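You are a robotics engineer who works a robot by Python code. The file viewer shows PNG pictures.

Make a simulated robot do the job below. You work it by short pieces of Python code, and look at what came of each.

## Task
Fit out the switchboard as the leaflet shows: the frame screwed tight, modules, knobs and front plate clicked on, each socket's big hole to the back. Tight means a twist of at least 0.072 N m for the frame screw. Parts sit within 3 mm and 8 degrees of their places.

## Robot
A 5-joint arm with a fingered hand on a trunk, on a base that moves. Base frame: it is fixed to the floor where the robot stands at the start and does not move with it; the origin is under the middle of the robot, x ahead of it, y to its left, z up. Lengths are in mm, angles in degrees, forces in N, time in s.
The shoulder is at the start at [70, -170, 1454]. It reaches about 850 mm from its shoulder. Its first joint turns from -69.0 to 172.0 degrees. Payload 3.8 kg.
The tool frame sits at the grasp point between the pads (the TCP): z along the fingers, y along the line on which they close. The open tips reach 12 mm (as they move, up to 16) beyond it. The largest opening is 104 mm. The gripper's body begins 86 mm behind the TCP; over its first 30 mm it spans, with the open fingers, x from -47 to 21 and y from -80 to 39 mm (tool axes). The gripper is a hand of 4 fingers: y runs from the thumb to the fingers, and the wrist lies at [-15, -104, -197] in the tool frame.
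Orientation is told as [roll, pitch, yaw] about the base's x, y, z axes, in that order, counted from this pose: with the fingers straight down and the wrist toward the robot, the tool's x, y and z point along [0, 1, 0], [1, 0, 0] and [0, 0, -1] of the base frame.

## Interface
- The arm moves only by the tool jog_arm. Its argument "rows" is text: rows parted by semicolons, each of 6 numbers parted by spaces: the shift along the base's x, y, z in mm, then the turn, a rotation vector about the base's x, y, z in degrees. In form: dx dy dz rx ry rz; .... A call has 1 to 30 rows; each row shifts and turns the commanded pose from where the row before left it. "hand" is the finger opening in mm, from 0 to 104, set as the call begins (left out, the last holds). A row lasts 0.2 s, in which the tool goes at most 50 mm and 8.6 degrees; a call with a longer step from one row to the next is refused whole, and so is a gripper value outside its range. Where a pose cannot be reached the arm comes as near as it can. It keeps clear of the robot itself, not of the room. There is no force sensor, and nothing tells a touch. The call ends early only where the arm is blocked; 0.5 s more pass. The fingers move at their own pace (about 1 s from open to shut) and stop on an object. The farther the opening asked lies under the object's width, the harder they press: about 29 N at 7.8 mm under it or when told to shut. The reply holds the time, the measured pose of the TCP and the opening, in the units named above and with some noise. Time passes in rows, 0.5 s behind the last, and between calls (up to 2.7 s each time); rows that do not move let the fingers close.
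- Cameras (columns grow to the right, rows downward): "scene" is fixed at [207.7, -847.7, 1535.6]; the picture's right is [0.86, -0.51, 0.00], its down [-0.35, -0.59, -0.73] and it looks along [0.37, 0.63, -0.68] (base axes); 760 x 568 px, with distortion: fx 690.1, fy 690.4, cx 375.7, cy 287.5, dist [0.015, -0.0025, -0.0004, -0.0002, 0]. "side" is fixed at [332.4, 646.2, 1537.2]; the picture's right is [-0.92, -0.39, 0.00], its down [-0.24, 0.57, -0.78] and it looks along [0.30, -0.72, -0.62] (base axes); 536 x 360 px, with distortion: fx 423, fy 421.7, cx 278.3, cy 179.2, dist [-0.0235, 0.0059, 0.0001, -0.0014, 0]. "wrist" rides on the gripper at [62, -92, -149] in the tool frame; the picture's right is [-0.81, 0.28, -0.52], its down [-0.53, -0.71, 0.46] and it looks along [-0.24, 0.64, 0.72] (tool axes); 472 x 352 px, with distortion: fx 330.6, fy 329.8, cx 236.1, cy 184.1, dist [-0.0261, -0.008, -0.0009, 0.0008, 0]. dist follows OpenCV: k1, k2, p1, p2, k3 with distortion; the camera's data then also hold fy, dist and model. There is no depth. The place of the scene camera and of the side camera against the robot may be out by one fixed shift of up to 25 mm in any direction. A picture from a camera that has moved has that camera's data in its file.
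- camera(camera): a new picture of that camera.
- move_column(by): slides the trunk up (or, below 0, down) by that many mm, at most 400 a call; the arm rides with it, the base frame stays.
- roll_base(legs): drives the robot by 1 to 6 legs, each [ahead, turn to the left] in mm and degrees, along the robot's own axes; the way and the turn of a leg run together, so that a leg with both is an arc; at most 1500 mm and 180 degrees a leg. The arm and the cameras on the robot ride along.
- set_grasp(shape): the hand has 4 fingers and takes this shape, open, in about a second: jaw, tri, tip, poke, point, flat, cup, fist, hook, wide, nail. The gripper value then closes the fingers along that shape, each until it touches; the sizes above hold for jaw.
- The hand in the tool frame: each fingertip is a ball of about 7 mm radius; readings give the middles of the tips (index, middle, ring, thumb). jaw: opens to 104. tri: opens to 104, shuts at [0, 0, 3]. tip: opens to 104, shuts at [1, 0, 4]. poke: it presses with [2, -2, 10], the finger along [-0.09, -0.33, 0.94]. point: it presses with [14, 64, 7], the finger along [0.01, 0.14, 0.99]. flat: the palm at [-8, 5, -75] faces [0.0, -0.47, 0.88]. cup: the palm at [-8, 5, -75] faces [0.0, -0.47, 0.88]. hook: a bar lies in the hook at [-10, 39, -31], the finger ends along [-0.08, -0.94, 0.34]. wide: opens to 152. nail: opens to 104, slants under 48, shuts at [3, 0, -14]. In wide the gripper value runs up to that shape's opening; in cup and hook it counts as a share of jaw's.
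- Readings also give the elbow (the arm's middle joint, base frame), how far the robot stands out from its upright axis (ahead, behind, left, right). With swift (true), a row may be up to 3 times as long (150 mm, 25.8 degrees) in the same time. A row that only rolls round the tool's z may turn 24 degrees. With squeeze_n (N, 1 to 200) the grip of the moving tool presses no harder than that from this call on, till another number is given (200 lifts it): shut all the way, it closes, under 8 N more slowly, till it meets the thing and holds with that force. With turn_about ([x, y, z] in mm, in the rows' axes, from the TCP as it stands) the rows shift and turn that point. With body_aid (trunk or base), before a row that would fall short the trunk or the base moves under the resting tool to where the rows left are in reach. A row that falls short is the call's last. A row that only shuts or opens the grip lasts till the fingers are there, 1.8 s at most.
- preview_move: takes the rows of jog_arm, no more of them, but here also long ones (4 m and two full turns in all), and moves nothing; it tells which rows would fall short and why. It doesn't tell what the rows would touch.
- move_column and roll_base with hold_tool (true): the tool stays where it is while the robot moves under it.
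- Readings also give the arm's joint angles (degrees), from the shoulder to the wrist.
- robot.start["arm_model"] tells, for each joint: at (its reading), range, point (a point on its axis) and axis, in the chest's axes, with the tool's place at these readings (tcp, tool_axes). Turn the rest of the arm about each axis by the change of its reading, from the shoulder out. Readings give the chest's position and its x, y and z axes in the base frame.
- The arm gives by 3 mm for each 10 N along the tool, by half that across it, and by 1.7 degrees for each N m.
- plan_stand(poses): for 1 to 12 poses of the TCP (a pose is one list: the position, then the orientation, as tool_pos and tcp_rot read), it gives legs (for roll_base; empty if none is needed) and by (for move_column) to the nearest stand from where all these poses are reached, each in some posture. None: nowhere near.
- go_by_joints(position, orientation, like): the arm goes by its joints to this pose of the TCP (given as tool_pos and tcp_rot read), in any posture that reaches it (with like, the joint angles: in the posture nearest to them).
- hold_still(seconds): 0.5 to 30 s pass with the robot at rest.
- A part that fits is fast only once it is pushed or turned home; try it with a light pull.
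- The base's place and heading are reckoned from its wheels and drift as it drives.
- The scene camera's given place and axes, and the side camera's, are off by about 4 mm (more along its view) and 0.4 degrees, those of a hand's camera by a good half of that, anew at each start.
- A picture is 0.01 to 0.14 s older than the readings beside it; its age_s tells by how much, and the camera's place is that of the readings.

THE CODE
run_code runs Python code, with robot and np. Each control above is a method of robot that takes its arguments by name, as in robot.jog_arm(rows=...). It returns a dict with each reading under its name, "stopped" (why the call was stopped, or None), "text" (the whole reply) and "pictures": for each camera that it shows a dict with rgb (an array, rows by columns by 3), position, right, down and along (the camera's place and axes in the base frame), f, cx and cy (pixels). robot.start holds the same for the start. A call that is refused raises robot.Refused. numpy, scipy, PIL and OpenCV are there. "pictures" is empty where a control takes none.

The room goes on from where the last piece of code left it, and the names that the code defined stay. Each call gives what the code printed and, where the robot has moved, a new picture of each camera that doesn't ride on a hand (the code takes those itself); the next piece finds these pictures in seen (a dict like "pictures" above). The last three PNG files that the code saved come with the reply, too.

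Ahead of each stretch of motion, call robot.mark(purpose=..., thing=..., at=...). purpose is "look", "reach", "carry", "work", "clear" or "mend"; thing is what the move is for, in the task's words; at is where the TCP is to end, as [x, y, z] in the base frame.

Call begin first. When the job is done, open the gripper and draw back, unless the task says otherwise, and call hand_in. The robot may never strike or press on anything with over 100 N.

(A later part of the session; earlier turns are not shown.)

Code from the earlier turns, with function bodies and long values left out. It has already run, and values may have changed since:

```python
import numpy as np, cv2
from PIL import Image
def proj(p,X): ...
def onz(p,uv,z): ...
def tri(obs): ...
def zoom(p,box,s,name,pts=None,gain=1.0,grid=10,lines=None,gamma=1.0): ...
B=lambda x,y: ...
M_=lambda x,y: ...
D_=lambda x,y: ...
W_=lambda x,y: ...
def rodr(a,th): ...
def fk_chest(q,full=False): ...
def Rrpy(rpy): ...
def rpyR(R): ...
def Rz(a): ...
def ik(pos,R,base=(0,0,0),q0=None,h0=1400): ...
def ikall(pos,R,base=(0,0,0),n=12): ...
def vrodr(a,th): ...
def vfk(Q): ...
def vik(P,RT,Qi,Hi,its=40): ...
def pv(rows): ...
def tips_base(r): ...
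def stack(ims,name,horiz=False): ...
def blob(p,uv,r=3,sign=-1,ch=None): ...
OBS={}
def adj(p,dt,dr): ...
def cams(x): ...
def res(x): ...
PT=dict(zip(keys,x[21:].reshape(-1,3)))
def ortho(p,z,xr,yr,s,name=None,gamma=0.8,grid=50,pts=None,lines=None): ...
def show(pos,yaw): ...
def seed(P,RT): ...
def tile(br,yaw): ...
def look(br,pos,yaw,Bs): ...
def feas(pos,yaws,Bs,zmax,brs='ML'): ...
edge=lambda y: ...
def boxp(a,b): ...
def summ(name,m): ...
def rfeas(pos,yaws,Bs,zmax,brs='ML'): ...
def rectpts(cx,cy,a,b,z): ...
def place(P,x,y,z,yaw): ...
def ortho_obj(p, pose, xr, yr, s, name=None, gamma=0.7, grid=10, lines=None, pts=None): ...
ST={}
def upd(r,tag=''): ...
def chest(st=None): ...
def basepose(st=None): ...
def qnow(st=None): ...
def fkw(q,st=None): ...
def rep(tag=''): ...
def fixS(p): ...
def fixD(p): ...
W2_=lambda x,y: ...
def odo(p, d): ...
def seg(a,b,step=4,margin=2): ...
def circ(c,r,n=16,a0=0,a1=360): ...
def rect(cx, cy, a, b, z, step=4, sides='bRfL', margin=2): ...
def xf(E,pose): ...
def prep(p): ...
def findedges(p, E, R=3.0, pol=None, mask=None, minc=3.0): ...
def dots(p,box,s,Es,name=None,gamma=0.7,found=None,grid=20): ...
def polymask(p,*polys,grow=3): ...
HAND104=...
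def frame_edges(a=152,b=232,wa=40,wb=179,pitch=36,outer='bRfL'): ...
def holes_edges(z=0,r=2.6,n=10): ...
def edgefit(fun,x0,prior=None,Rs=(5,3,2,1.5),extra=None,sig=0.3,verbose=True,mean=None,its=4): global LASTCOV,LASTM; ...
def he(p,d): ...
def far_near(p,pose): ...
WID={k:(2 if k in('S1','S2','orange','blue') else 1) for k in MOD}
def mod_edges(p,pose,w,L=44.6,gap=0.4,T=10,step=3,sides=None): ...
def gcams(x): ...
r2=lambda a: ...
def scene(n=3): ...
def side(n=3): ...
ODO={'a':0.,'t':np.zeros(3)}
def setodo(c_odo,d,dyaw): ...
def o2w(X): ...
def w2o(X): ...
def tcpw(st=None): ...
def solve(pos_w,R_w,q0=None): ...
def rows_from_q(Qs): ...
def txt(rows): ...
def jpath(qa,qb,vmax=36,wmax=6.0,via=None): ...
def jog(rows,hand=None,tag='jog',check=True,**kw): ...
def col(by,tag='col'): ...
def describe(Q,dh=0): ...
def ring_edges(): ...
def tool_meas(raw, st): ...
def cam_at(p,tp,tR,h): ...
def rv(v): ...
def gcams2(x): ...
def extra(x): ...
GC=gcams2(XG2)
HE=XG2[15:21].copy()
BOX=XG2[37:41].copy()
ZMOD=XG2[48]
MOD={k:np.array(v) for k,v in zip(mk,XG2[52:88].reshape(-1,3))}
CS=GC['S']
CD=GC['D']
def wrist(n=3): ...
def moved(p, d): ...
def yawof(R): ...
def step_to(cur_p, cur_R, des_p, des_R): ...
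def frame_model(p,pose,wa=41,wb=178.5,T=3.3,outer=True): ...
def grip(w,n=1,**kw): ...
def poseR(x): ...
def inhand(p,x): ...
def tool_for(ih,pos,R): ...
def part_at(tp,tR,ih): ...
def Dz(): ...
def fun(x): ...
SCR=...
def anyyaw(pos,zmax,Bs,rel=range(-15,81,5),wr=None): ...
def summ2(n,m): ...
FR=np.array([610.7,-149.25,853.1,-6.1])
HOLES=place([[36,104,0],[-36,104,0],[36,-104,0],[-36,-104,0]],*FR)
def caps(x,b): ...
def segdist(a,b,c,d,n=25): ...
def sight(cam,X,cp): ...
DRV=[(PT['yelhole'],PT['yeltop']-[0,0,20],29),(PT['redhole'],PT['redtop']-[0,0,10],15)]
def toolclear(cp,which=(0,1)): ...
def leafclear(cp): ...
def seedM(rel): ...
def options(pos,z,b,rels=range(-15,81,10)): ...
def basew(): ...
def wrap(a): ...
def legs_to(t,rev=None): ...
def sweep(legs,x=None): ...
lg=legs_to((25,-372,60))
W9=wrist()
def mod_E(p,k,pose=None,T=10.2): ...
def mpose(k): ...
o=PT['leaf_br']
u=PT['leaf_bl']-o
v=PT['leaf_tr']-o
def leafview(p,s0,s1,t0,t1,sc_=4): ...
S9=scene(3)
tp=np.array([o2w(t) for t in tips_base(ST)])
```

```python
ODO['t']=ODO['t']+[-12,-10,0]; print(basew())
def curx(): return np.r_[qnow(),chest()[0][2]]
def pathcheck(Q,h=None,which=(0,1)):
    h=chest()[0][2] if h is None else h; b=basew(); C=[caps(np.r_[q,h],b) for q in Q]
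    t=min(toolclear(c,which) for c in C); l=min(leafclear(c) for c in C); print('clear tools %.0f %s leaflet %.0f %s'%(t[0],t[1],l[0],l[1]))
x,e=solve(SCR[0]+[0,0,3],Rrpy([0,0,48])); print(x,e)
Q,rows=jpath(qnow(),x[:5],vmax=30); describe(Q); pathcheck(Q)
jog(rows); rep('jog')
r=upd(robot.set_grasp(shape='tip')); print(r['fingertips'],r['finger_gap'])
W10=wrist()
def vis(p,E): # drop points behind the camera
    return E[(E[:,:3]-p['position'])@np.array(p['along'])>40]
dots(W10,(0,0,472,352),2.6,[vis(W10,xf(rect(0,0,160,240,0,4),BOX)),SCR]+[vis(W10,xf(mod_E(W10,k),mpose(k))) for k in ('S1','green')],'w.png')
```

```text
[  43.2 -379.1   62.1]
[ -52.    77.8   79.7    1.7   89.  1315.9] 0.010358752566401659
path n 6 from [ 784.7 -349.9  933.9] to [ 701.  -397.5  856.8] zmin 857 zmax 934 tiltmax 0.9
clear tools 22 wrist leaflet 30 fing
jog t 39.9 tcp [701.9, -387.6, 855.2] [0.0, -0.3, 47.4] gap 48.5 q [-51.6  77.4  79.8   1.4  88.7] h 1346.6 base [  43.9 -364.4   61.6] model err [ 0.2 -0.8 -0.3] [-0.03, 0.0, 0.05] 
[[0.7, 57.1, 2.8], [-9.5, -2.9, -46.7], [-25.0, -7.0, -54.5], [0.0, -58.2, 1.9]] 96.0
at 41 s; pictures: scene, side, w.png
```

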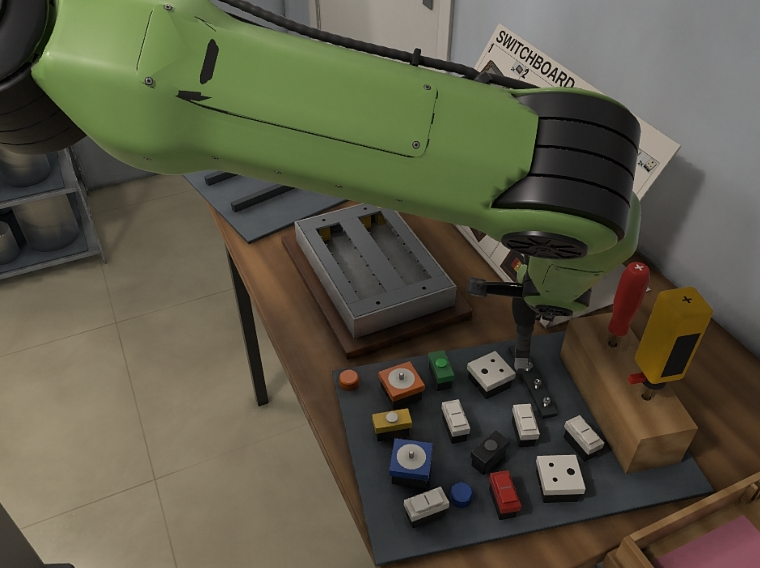

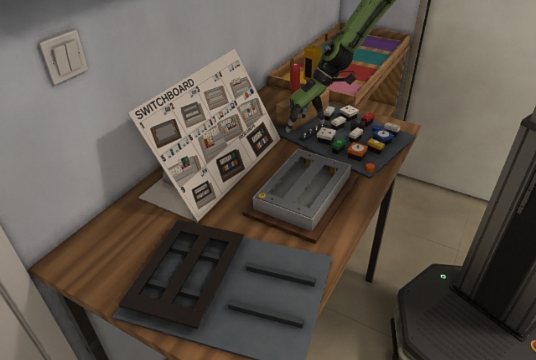

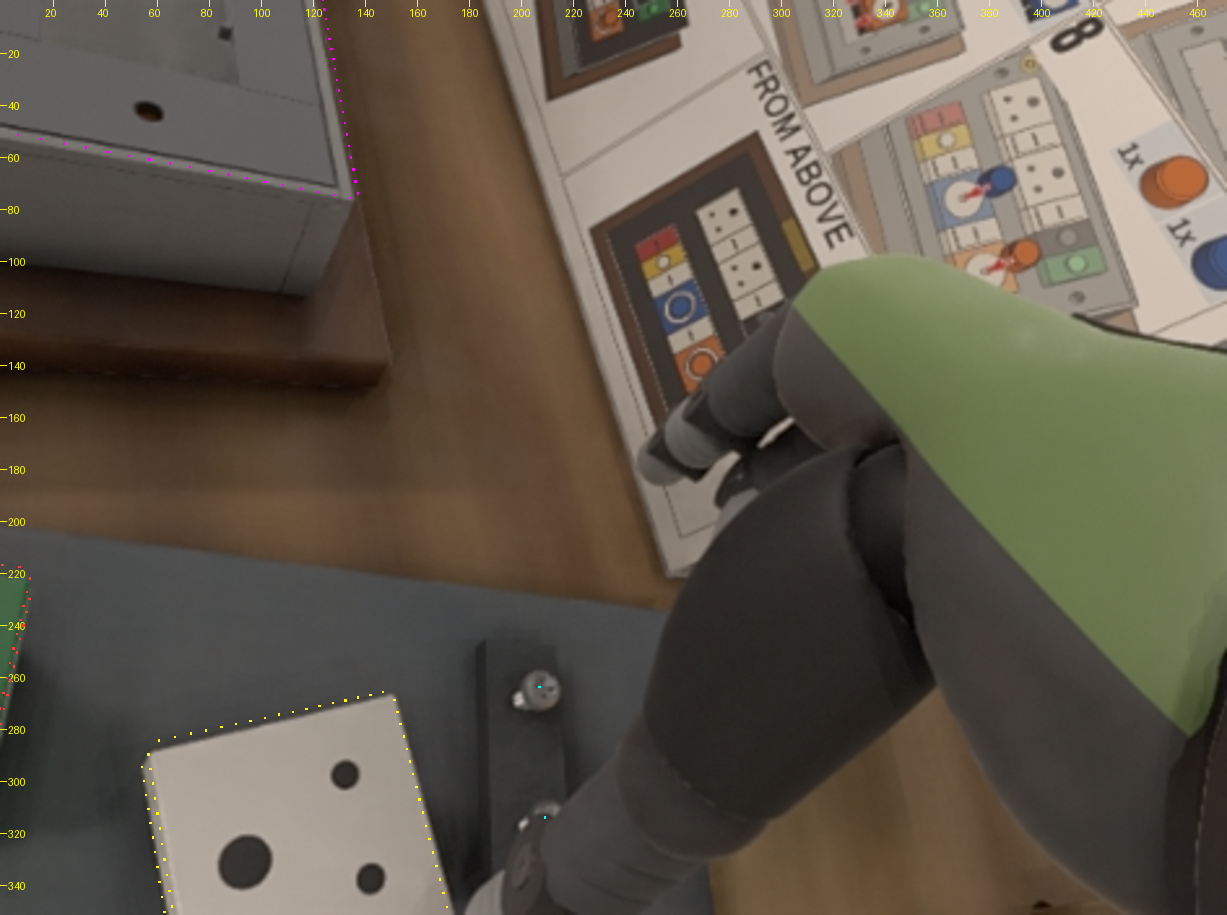

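```python
def reodo(p,pm,gain=1.0,yawgain=None):
    # fold a vision correction of the tool (p -> pm) into the odometry offset
    dy=wrap(yawof(pm['tR'])-yawof(p['tR']))*(gain if yawgain is None else yawgain); c=w2o(p['tp']); tgt=p['tp']+gain*(pm['tp']-p['tp'])*[1,1,0]
    ODO['a']+=dy; ODO['t']=tgt-Rz(ODO['a'])@c
MT=polymask(W10,HAND104)
def fun(d):
    p=moved(W10,d)
    return [(p,vis(W10,xf(rect(0,0,160,240,0,2,'bR'),BOX)),1,MT),(p,vis(W10,xf(mod_E(W10,'S1')[:-36],mpose('S1'))),0,MT),(p,xf(circ((36,-104,0),2.95,16),FR),-1,MT),(p,vis(W10,xf(rect(0,0,45,21.86,0,2,'LR'),mpose('green'))),0,MT)]
d=edgefit(fun,np.zeros(6),[5,5,1,.12,.12,1],Rs=(6,4,2,1.5)); W10m=moved(W10,d); print(r2(d),W10m['tp'],rpyR(W10m['tR']))
reodo(W10,W10m); print(basew())
stack([dots(W10m,(0,0,280,352),2.6,[f[1] for f in fun(d)]),zoom(W10m,(178,240,228,290),16,None,pts=proj(W10m,SCR[:1]),gamma=.6)],'a.png',True)
```

```text
fit [(68, 68), (43, 43), (16, 16), (8, 8)]
[-0.16, 0.53, -0.3, -0.08, -0.05, -0.89] [ 701.4 -396.4  855. ] [-0.  -0.1 46.9]
[  43.9 -368.5   61.2]
at 41 s; pictures: a.png
```

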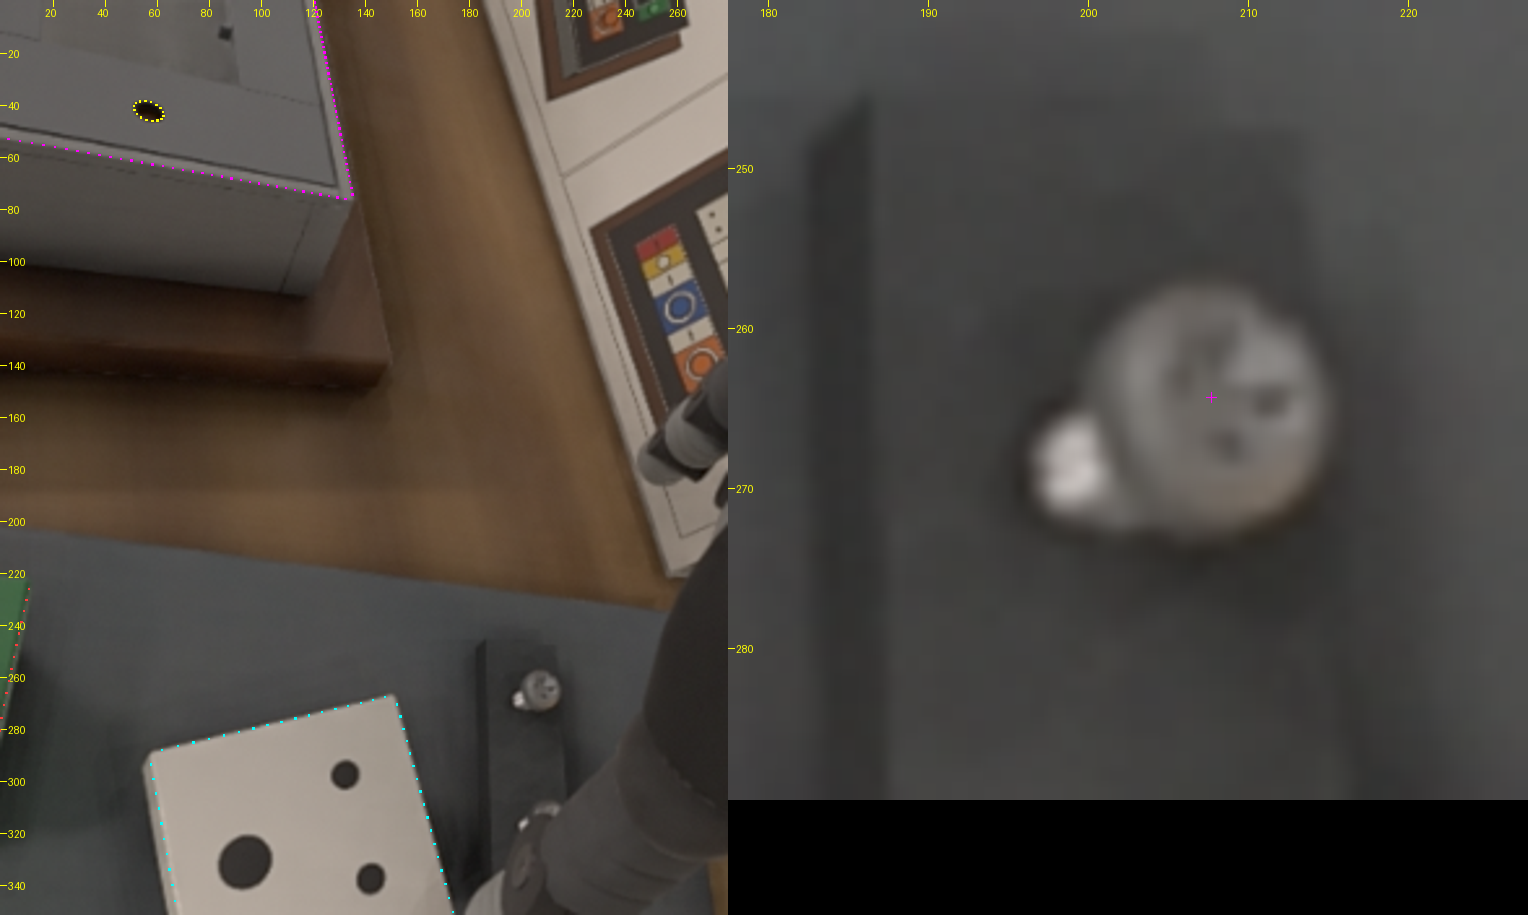

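```python
def cyl_edges(p,c,r,z0,z1,n=10,top=True,bottom=True,sides=0,inner=False):
    # silhouette of an upright cylinder, counter-clockwise
    a=np.degrees(np.arctan2(p['position'][1]-c[1],p['position'][0]-c[0])); E=[]
    if top: E.append(circ((c[0],c[1],z1),r,n,a+90,a+270))
    if bottom: E.append(circ((c[0],c[1],z0),r,n,a-90,a+90))
    if inner: E.append(circ((c[0],c[1],z1),r,n,a-90,a+90))
    if sides:
        zs=np.linspace(z0,z1,sides+2)[1:-1]
        for s in (1,-1):
            t=np.radians(a+90*s); E.append(np.array([[c[0]+r*np.cos(t),c[1]+r*np.sin(t),z,0,0,s] for z in zs]))
    return np.vstack(E)
S1c=dict(GC['S1']); W0c=GC['W0']
def fun(x):
    o=[]
    for p,ii in ((S1c,range(4)),(W0c,range(4)),(W10m,[0])):
        o.append((p,np.vstack([cyl_edges(p,x[2*i:2*i+2],x[8],x[9],x[10]) for i in ii]),1,None))
        o.append((p,np.vstack([cyl_edges(p,x[2*i:2*i+2],x[11],x[12],x[12]+4,6,top=False,sides=2) for i in ii]),1,None))
    return o
x=edgefit(fun,np.r_[SCR[:,:2].ravel(),5,820.5,823.5,2.5,812],[2]*8+[1,3,3,1,3],Rs=(2,1.5,1.2,1.2)); print(r2(x),r2(np.sqrt(np.diag(LASTCOV))))
F=fun(x); XS=x.copy()
stack([dots(S1c,(505,338,560,412),10,[F[0][1],F[1][1]]),dots(W10m,(185,245,225,285),14,[F[4][1],F[5][1]])],'a.png',True)
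# mat and strip heights
print('mat corner',tri([(CS,OBS['mat_fr']['S']),(W0c,OBS['mat_fr']['W'])]))
print('strip top corner',tri([(CS,(509.0,346.2)),(W10m,(186.3,245.3))]),'bottom',tri([(CS,(508.2,349.2)),(W10m,(182.3,249))]))
```

```text
fit [(80, 75), (40, 24), (72, 59), (37, 34), (20, 15), (8, 1)]
[700.91, -397.44, 691.46, -425.97, 682.22, -454.68, 672.85, -483.27, 4.33, 823.4, 823.03, 1.45, 812.21] [0.13, 0.08, 0.19, 0.14, 0.18, 0.13, 0.17, 0.11, 0.09, 0.2, 0.22, 0.1, 0.23]
mat corner (array([ 383.9, -548.9,  802.4]), [array([ 0.3, -0.4]), array([-0.1,  0.4])])
strip top corner (array([ 697.2, -379.9,  811.5]), [array([-0.1,  0.1]), array([ 0.2, -0. ])]) bottom (array([ 696.1, -380.7,  806.7]), [array([-0.1,  0. ]), array([ 0.2, -0. ])])
at 41 s; pictures: a.png
```

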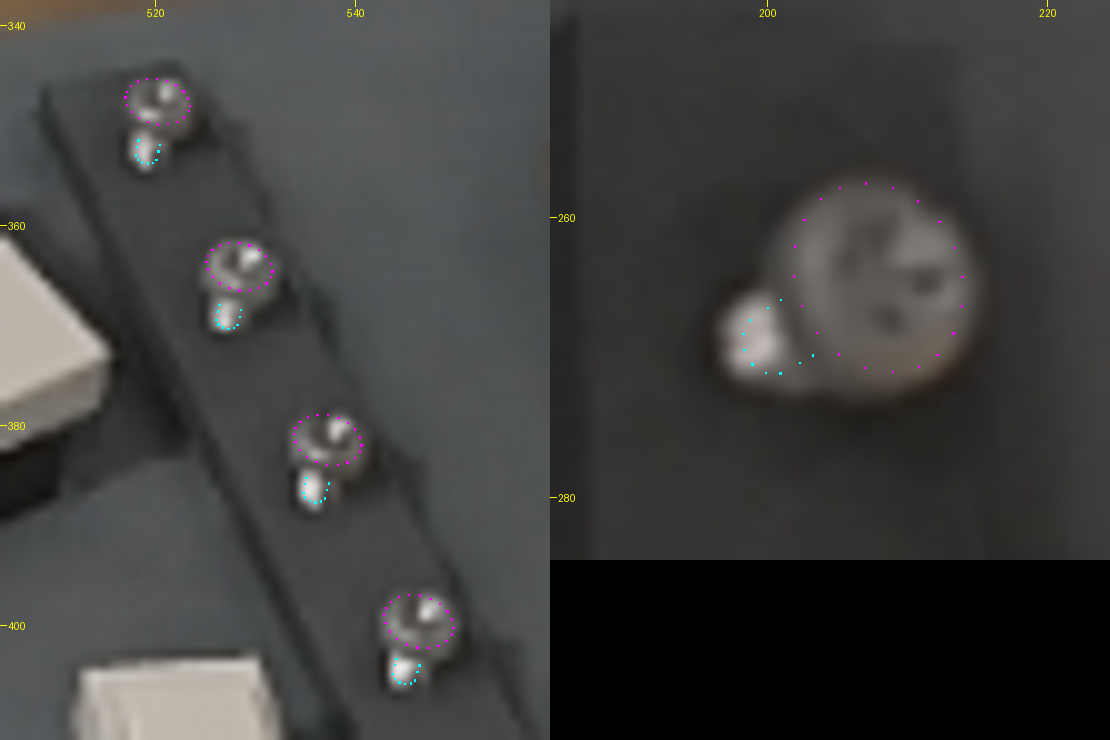

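```python
h,e=tri([(S1c,(520.6,348.3)),(W10m,(207.2,265.3)),(W0c,(149.3,40.6))]); print(h,e)
SCR=np.c_[XS[:8].reshape(4,2)+(h[:2]-XS[:2]),np.full(4,h[2])]; print(SCR)
def fine(pm,des_p,des_R,hand=None,tag='fine',vmax=30,**kw):
    qa,qb,dh,e=step_to(pm['tp'],pm['tR'],des_p,des_R); assert e<0.5,e
    Q,rows=jpath(qa,qb,vmax=vmax); 
    if len(rows)<3: print('rows',r2(rows),'dh %.1f'%dh)
    else: describe(Q); print('dh %.1f'%dh)
    jog(rows,hand=hand,tag=tag,**kw); return dh
dR=Rrpy([0,0,47]); des=SCR[0]-dR@[0.6,0,3.7]
dh=fine(W10m,des,dR,hand=22); rep('fine'); print(ST['fingertips'])
col(dh); rep('down'); print(ST['fingertips'])
W11=wrist(); print(W11['tp'],des)
zoom(W11,(150,170,300,320),7,'w.png',pts=np.vstack([proj(W11,SCR[:1]),proj(W11,W11['tp']+np.array(ST['fingertips'])[[0,3]]@W11['tR'].T)]),gamma=.6)
```

```text
[ 701.  -397.7  822.3] [array([-0.2, -0.1]), array([ 0.5, -0.2]), array([0.1, 0.2])]
[[ 701.  -397.7  822.3]
 [ 691.6 -426.3  822.3]
 [ 682.3 -455.   822.3]
 [ 673.  -483.6  822.3]]
rows [[0.09, -1.74, -0.37, -0.1, 0.09, 0.05]] dh -28.6
fine t 44.2 tcp [700.7, -388.7, 855.9] [0.1, -0.2, 47.4] gap 55.6 q [-51.8  77.5  79.6   1.6  88.8] h 1346.6 base [  43.9 -364.4   61.6] model err [-1.2 -0.1  0.6] [0.12, 0.06, 0.05] 
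[[-0.7, 36.6, 3.4], [-9.5, -3.1, -46.9], [-25.0, -7.0, -54.5], [0.9, -32.1, 2.6]]
down t 45.4 tcp [702.2, -389.6, 828.1] [0.0, -0.2, 47.9] gap 22.4 q [-51.7  77.3  79.4   2.2  88.2] h 1320.4 base [  43.2 -365.8   61.6] model err [ 1.6  0.5 -0.8] [-0.07, -0.01, -0.01] 
[[1.7, 10.3, 1.8], [-9.5, -4.2, -47.5], [-24.9, -6.7, -56.5], [1.0, -12.6, 0.8]]
[ 701.2 -399.   827.5] [ 701.5 -398.1  826. ]
at 45 s; pictures: scene, side, w.png
```

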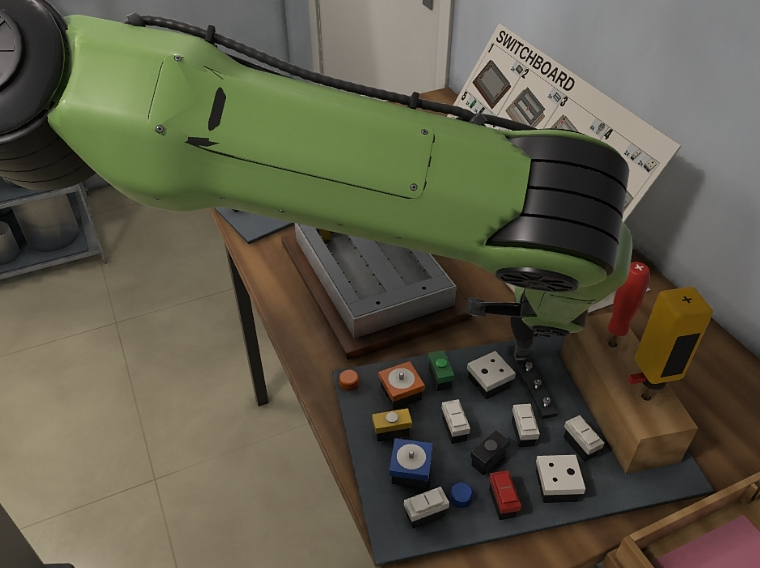

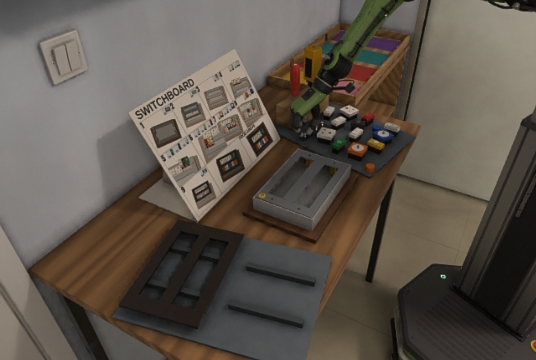

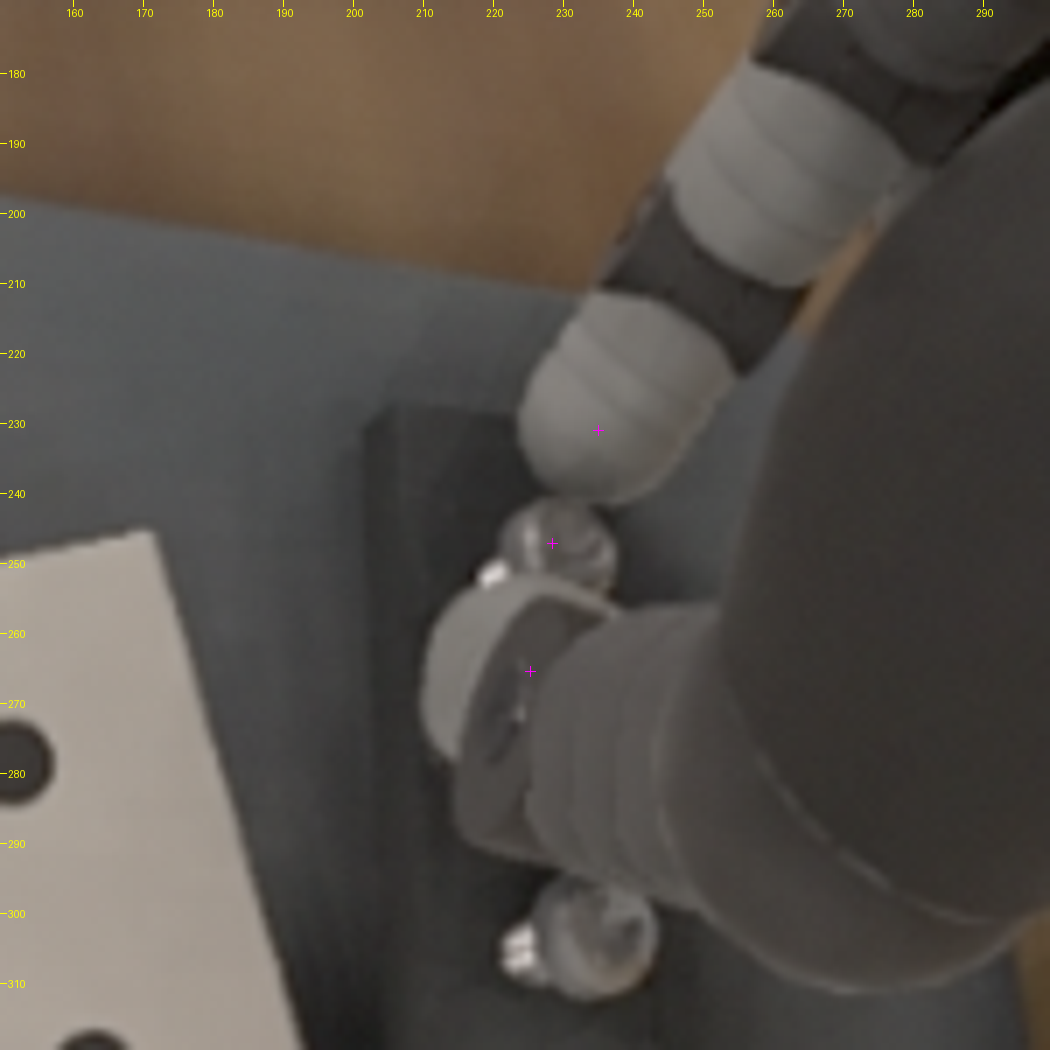

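```python
grip(32); rep()
W12=wrist()
def loc_S1(W,m):
    def fun(d):
        p=moved(W,d)
        return [(p,vis(W,xf(rect(0,0,160,240,0,2,'bR'),BOX)),1,m),(p,vis(W,xf(mod_E(W,'S1')[:-36],mpose('S1'))),0,m),(p,xf(circ((36,-104,0),2.95,16),FR),-1,m),(p,vis(W,xf(rect(0,0,45,21.86,0,2,'LR'),mpose('green'))),0,m)]
    d=edgefit(fun,np.zeros(6),[3,3,1,.12,.12,.4],Rs=(5,3,2,1.5)); Wm=moved(W,d); print(r2(d),Wm['tp'],rpyR(Wm['tR'])); return Wm
MT=polymask(W12,HAND104,[(200,200),(260,170),(300,300),(200,310)])
W12m=loc_S1(W12,MT); W11m=loc_S1(W11,MT)
print('screw in tool',W12m['tR'].T@(SCR[0]-W12m['tp']))
zoom(W12m,(170,190,280,320),7,'w.png',pts=np.vstack([proj(W12m,SCR[:2]),proj(W12m,W12m['tp']+np.array(ST['fingertips'])[[0,3]]@W12m['tR'].T)]),gamma=.6)
```

```text
grip 32 gap 28.9 tips [[0.1, 23.4, 4.2], [-8.5, -3.9, -47.7], [-25.5, -6.8, -55.0], [-0.5, -24.5, 3.0]] t 46.1
 t 46.1 tcp [702.5, -389.6, 827.8] [0.0, -0.2, 47.9] gap 28.9 q [-51.7  77.3  79.4   2.1  88.2] h 1319.7 base [  43.9 -365.4   61.6] model err [ 1.1  0.3 -0.1] [-0.02, 0.02, 0.05] 
fit [(50, 50), (42, 42), (0, 0), (9, 9)]
[-0.62, 0.67, -0.4, 0.01, 0.02, 0.0] [ 700.9 -398.3  826.8] [-0.  -0.1 47.4]
fit [(51, 51), (42, 42), (0, 0), (10, 10)]
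[-0.64, 0.68, -0.37, -0.01, 0.02, 0.0] [ 700.5 -398.3  827.1] [-0.  -0.1 47.4]
screw in tool [0.3 0.5 4.5]
at 46 s; pictures: scene, side, w.png
```

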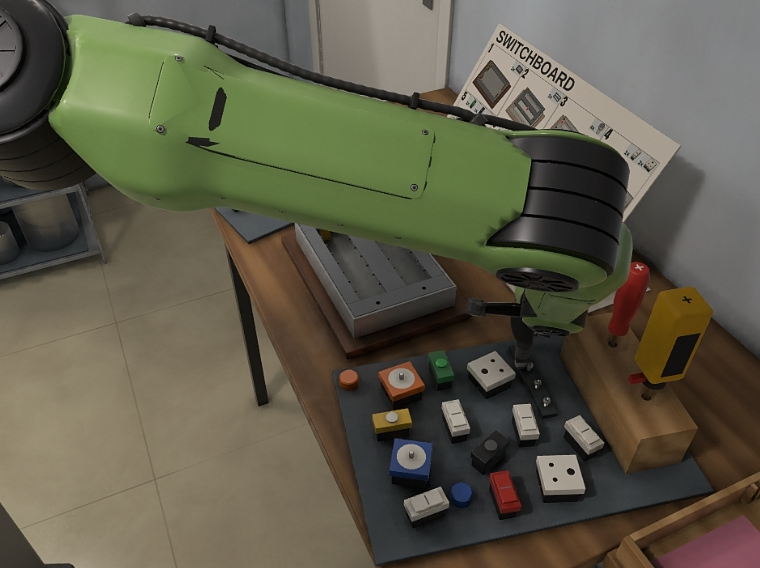

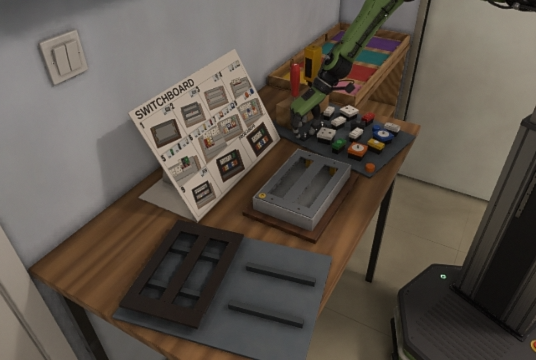

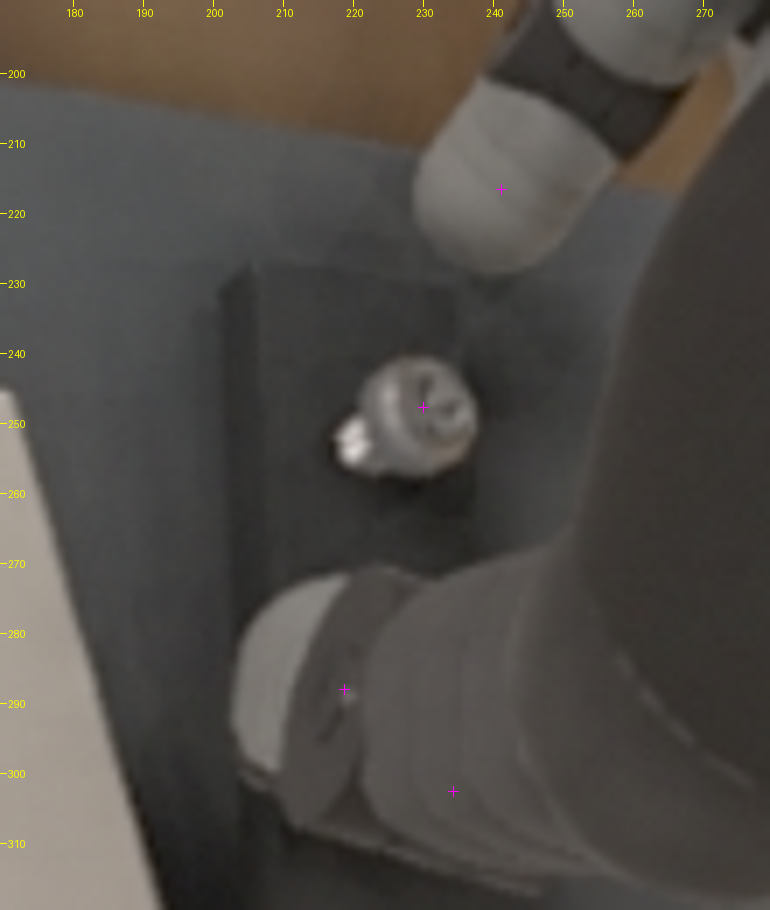

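```python
h,e=tri([(S1c,(520.6,348.3)),(W10m,(207.2,265.3)),(W12m,(229.0,249.0))]); print(h,e, W12m['tR'].T@(h-W12m['tp']))
SCR+=h-SCR[0]
col(-1.6); rep('down')
grip(0,squeeze_n=7); rep()
W13=wrist(); W13m=loc_S1(W13,MT)
im1=zoom(W13m,(190,210,270,290),8,None,pts=np.vstack([proj(W13m,SCR[:1]),proj(W13m,W13m['tp']+np.array(ST['fingertips'])[[0,3]]@W13m['tR'].T)]),gamma=.6)
im1.save('w.png')
```

```text
[ 700.9 -397.9  821.9] [array([-0.2,  0.2]), array([0.1, 0.3]), array([ 0.6, -0.7])] [0.2 0.3 4.8]
down t 46.9 tcp [701.4, -388.7, 827.4] [0.0, 0.1, 48.0] gap 29.1 q [-52.1  77.9  79.4   2.3  88.9] h 1317.1 base [  41.6 -365.4   61.6] model err [1.6 0.9 0.3] [-0.11, -0.03, 0.11] 
grip 0 gap 1.0 tips [[0.5, 8.6, 5.8], [-8.5, -3.9, -47.7], [-25.5, -6.8, -55.0], [-0.3, -13.2, 4.3]] t 48.0
 t 48.0 tcp [702.9, -388.4, 827.8] [-0.1, -0.2, 47.9] gap 1.0 q [-51.8  77.9  79.3   2.3  88.8] h 1317.1 base [  41.5 -365.3   61.6] model err [ 1.2 -0.6 -0.5] [-0.12, -0.06, -0.02] 
fit [(51, 51), (41, 41), (2, 2), (5, 4)]
[-0.45, 0.33, -0.31, -0.06, 0.02, -0.02] [ 702.7 -396.8  827.2] [-0.  -0.1 47.5]
at 48 s; pictures: scene, side, w.png
```

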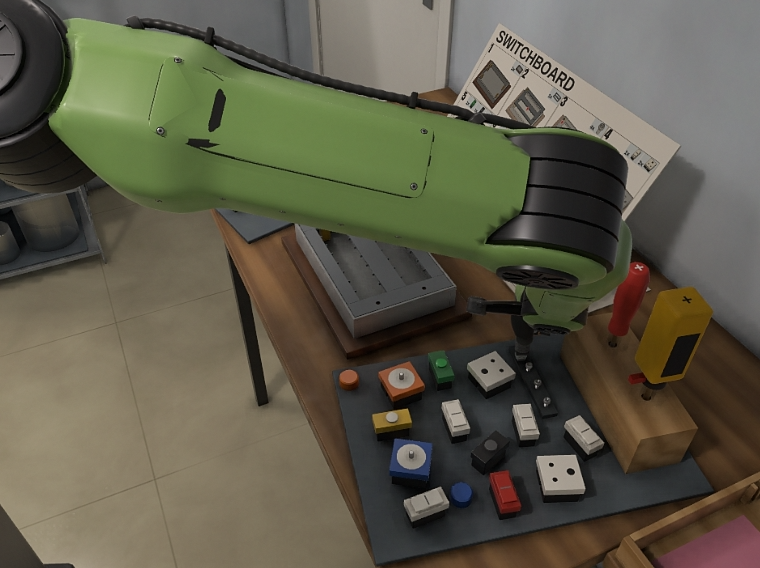

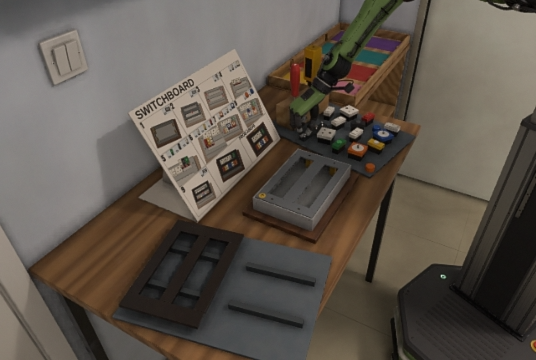

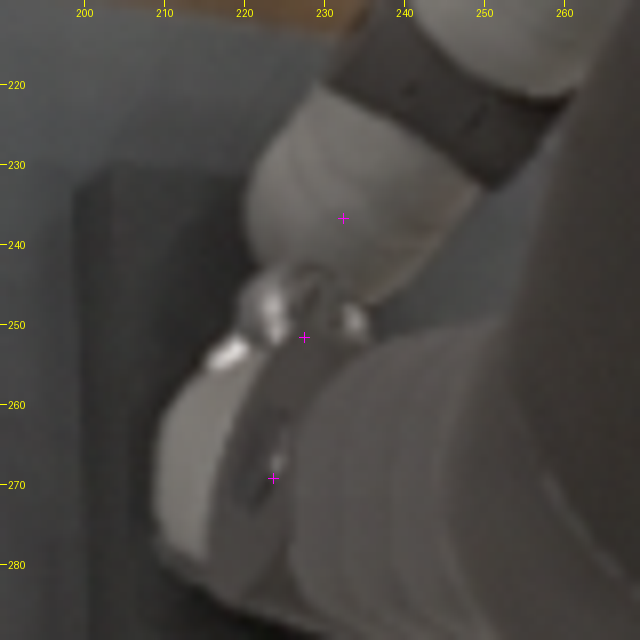

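```python
robot.mark(purpose='carry',thing='frame screw',at=w2o(HOLES[2]+[0,0,12]).tolist())
b=basew()
for i in range(4): print(i,[(int(yw),int(x[5]),int(x[2])) for yw,x in options(HOLES[i],870,b)])
col(70); rep('up'); print(ST['fingertips'])
W14=wrist(); S14=scene(4); D14=side(4)
tp=W14['tp']+np.array(ST['fingertips'])[[0,3]]@W14['tR'].T
stack([zoom(W14,(190,210,270,290),8,None,pts=proj(W14,tp),gamma=.6),zoom(S14,(495,300,575,420),6,None,pts=proj(S14,tp),gamma=.6),zoom(D14,(285,95,335,145),10,None,pts=proj(D14,tp),gamma=.6)],'w.png',True)
```

```text
0 [(56, 1180, 93), (66, 1136, 92), (76, 1097, 89), (86, 1049, 85)]
1 [(76, 1115, 104), (86, 1079, 101)]
2 [(46, 1298, 106), (56, 1300, 103), (66, 1300, 99), (76, 1296, 95), (86, 1290, 92), (96, 1280, 88), (106, 1269, 85), (116, 1257, 81), (126, 1246, 78), (136, 1236, 75)]
3 [(46, 1290, 121), (56, 1300, 117), (66, 1305, 113), (76, 1307, 109), (86, 1306, 106), (96, 1302, 102), (106, 1295, 99), (116, 1288, 96), (126, 1281, 93)]
up t 49.4 tcp [700.8, -388.7, 895.5] [0.0, -0.1, 47.9] gap 5.6 q [-51.9  77.6  79.5   2.1  88.5] h 1387.0 base [  43.2 -364.4   61.6] model err [ 0.3 -0.2 -0.2] [0.01, -0.05, -0.01] 
[[0.8, 5.7, 4.4], [-9.0, -2.7, -58.0], [-24.4, -5.0, -65.2], [0.3, -12.0, 2.7]]
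at 49 s; pictures: scene, side, w.png
```

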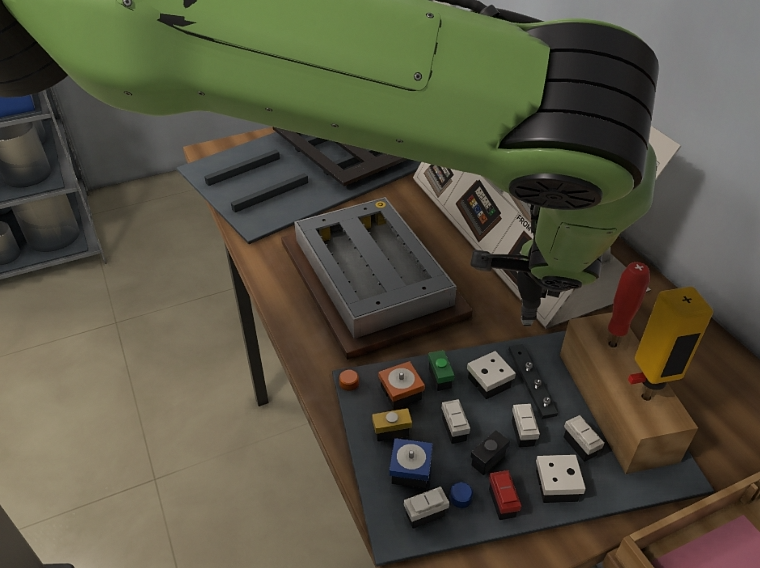

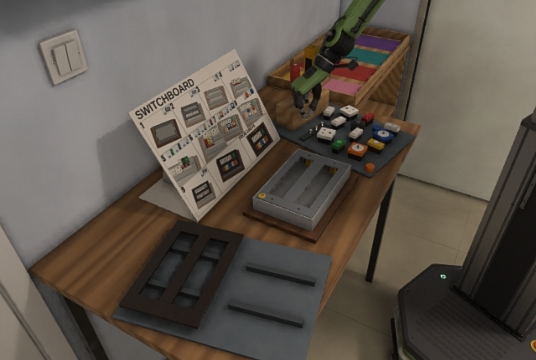

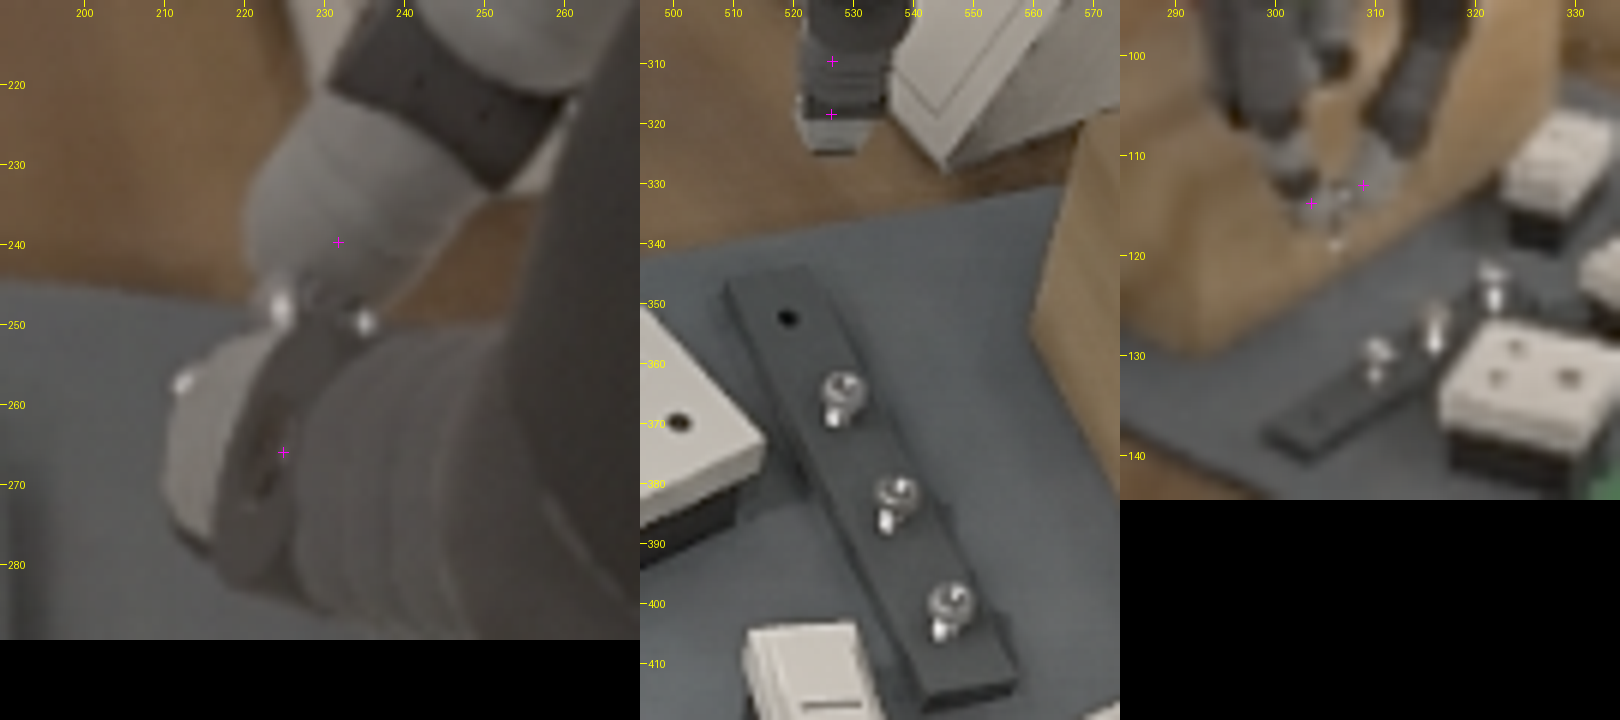

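```python
ct=cam_at(W14,np.zeros(3),np.eye(3),HE)
print(proj(ct,[[.4,-2.5,4.5],[.4,-2.5,15],[.4,-2.5,20],[1.4,-2.5,20],[.4,-1.5,20]]))
reodo(W13,W13m,0.7)
W14=wrist(1)
dR=Rrpy([0,0,118]); des=HOLES[2]+[0,0,4]-dR@[.4,-2.5,20]
qa,qb,dh,e=step_to(W14['tp'],W14['tR'],des,dR); Q,rows=jpath(qa,qb,vmax=30); P=describe(Q); pathcheck(Q); print(dh,e,des,P[:,2])
```

```text
[[228.2 252.2]
 [219.2 257.6]
 [215.2 260.1]
 [213.8 259.3]
 [215.7 258.7]]
path n 15 from [ 699.4 -397.4  895.3] to [ 634.4 -254.1 1000.4] zmin 895 zmax 1000 tiltmax 1.4
clear tools 41 wrist leaflet 82 fing
-122.99707921015215 0.0006673147068244166 [ 634.6 -254.1  877.1] [ 895.3  900.4  906.7  913.9  921.8  930.1  938.7  947.4  955.9  964.1  971.9  979.2  985.8  991.6  996.5 1000.4]
at 49 s; pictures: none, as the robot has not moved
```

```python
jog(rows); rep('over'); col(des[2]-ST['tool_pos'][2]); rep('hover'); print(ST['fingertips'])
W15=wrist(5); S15=scene(6); D15=side(4)
HANDT=[(205,255),(217,235),(228,215),(240,190),(262,135),(305,108),(320,96),(355,96),(412,118),(472,130),(472,352),(400,352),(358,268),(310,312),(275,315),(240,298),(208,284)]
MT=polymask(W15,HANDT)
def loc_frame(W,m,extra_E=None,pr=[3,3,1,.12,.12,.5],Rs=(6,4,2,1.5),holes=None):
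    E,pl=frame_model(W,FR,outer=False); E=xf(E,FR); k=(E[:,:3]-W['position'])@np.array(W['along'])>40; E=E[k]; pl=pl[k]*(E[k,2]>FR[2]-1)
    Eb=vis(W,xf(rect(0,0,160,240,0,3),BOX)); Er=vis(W,xf(circ((63.3,104,0),9,24),FR))
    def fun(d):
        p=moved(W,d); return [(p,E,pl,m),(p,Eb,1,m),(p,Er,1,m)]
    d=edgefit(fun,np.zeros(6),pr,Rs=Rs); Wm=moved(W,d); Wm['E']=[E,Eb,Er]; print(r2(d),'tcp',Wm['tp'],rpyR(Wm['tR'])); return Wm
W15m=loc_frame(W15,MT)
tipE=lambda W,t:W['tp']+np.array(t)@W['tR'].T
ax=tipE(W15m,[[.4,-2.5,z] for z in (4.5,12,20)])
dots(W15m,(0,0,472,352),2.2,W15m['E'],'w.png')
def zc(p,X,r,s,pts=None,gamma=.6,grid=10,lines=None):
    u,v=proj(p,X)[0]; return zoom(p,(u-r,v-r,u+r,v+r),s,None,pts=None if pts is None else proj(p,pts),gamma=gamma,grid=grid,lines=lines)
stack([zc(W15m,ax[2],30,10,np.vstack([ax,HOLES[2]])),zc(S15,ax[2],20,15,np.vstack([ax,HOLES[2]])),zc(D15,ax[2],12,25,np.vstack([ax,HOLES[2]]))],'a.png',True)
```

```text
over t 53.0 tcp [635.2, -245.7, 1000.0] [-0.2, 0.0, 118.2] gap 5.6 q [-56.9 107.5  81.9  39.7  59.8] h 1387.8 base [  44.7 -365.    61.6] model err [-1.1  0.6 -1. ] [0.08, 0.03, -0.0] 
hover t 54.9 tcp [635.6, -245.0, 878.5] [-0.3, 0.1, 118.1] gap 5.6 q [-56.9 107.5  81.9  39.6  59.9] h 1265.2 base [  42.1 -365.    61.6] model err [ 1.4  1.3 -0.2] [0.07, -0.04, 0.03] 
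[[0.8, 5.7, 4.4], [-9.6, -1.9, -58.5], [-26.0, -4.0, -66.0], [0.3, -12.0, 2.7]]
fit [(77, 63), (148, 148), (0, 0)]
[0.37, -0.95, 0.08, -0.04, 0.07, 0.03] tcp [ 636.5 -254.7  878.2] [ -0.2   0.2 117.7]
at 55 s; pictures: scene, side, w.png, a.png
```

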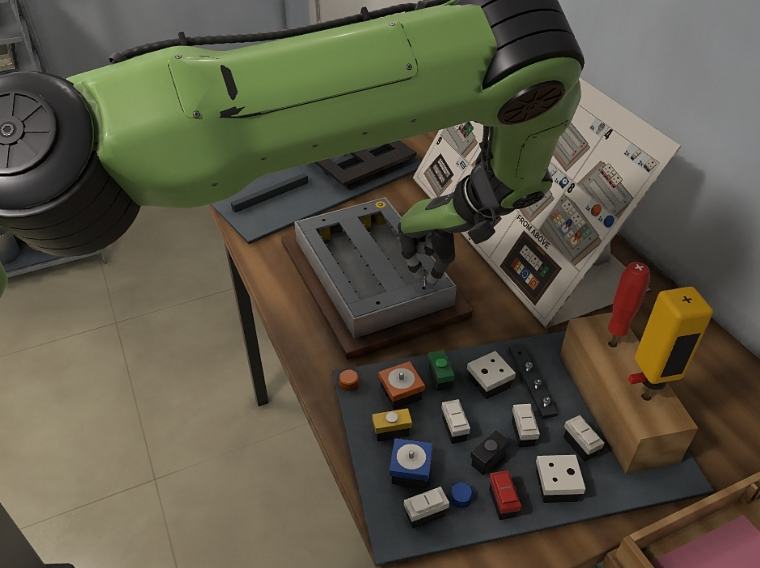

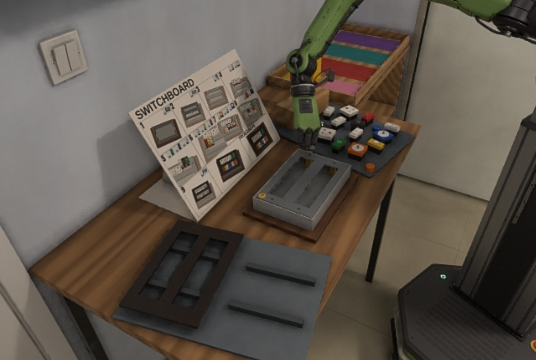

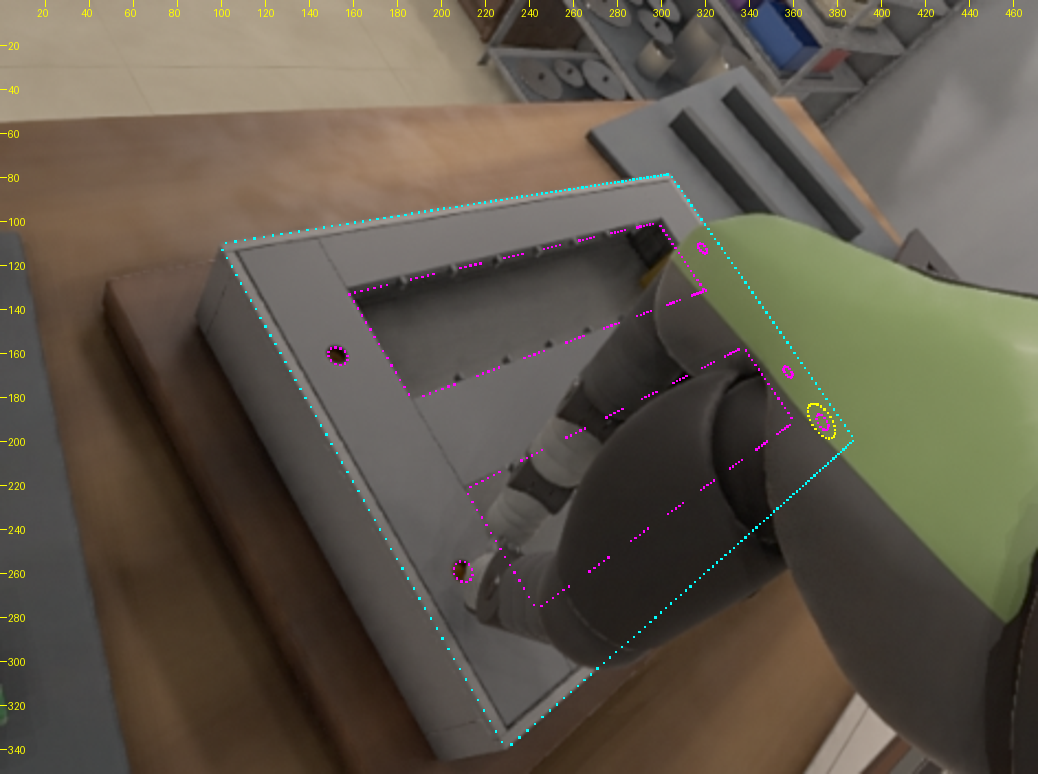

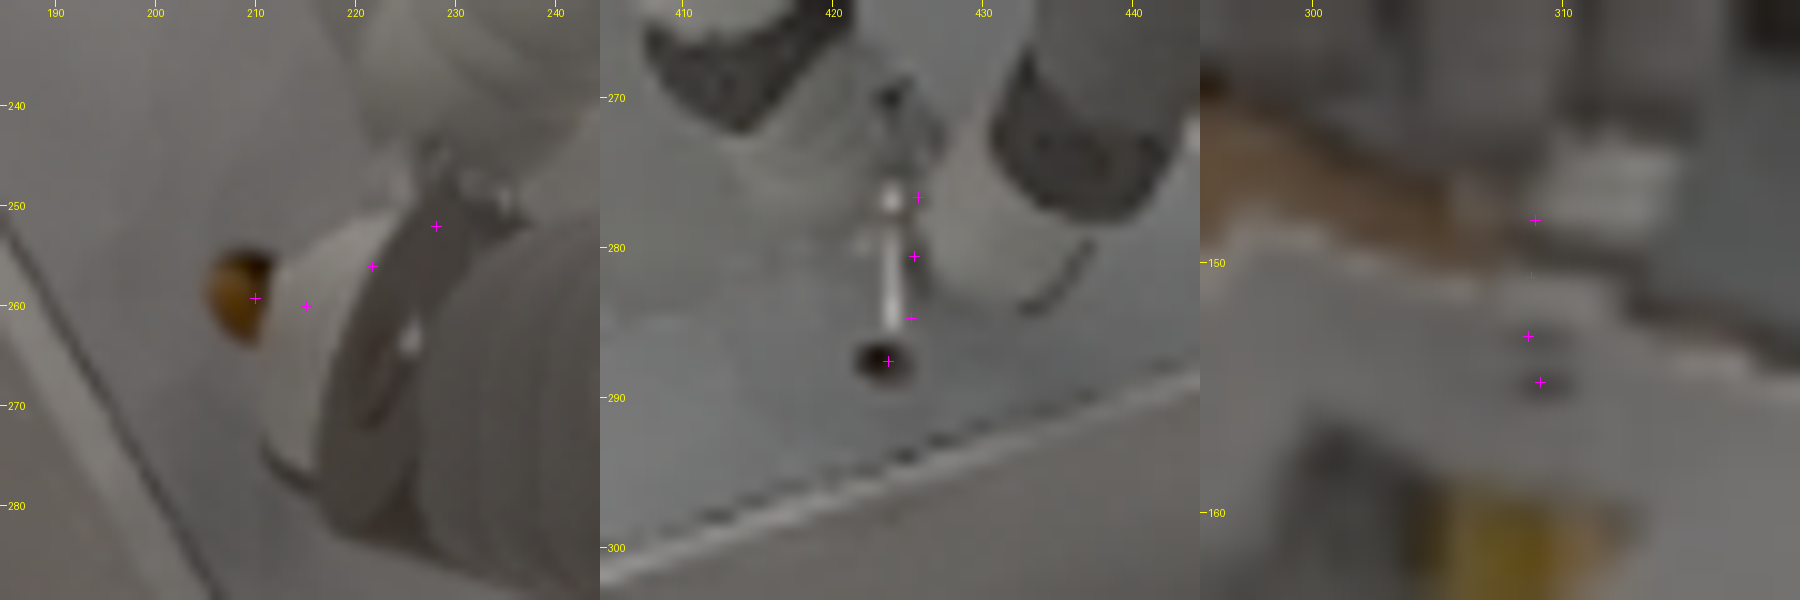

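```python
h,e=tri([(W15m,(215.3,258.7)),(S15,(424.3,284.3))]); print('tip',h,e,'tool',W15m['tR'].T@(h-W15m['tp']),'vs hole',h-HOLES[2])
h2,e=tri([(W15m,(228.7,250.8)),(S15,(424.4,275.6))]); print('head',h2,e,'tool',W15m['tR'].T@(h2-W15m['tp']))
def zc2(p,X,r,s,lo,hi,pts=None):
    q=dict(p); q['rgb']=(np.asarray(p['rgb'])-lo)/(hi-lo)*255; return zc(q,X,r,s,pts,gamma=1,grid=5)
stack([zc2(W15m,ax[2],16,22,30,110),zc2(W14,tipE(W14,[.4,-2.5,20]),16,22,20,110),zc2(S15,ax[1],13,27,40,120)],'a.png',True)
print(blob(S15,(423.5,287.5),3),proj(S15,HOLES[2]))
```

```text
tip [ 636.7 -256.2  858.4] [array([ 0.3, -0.5]), array([0.2, 0.2])] tool [ 0.6 -1.3 19.9] vs hole [1.2 0.3 5.3]
head [ 636.7 -255.5  874. ] [array([ 0.8, -1.1]), array([0.3, 0.4])] tool [ 0.2 -0.8  4.2]
[423.4 287.7] [[423.7 287.6]]
at 55 s; pictures: none, as the robot has not moved
```

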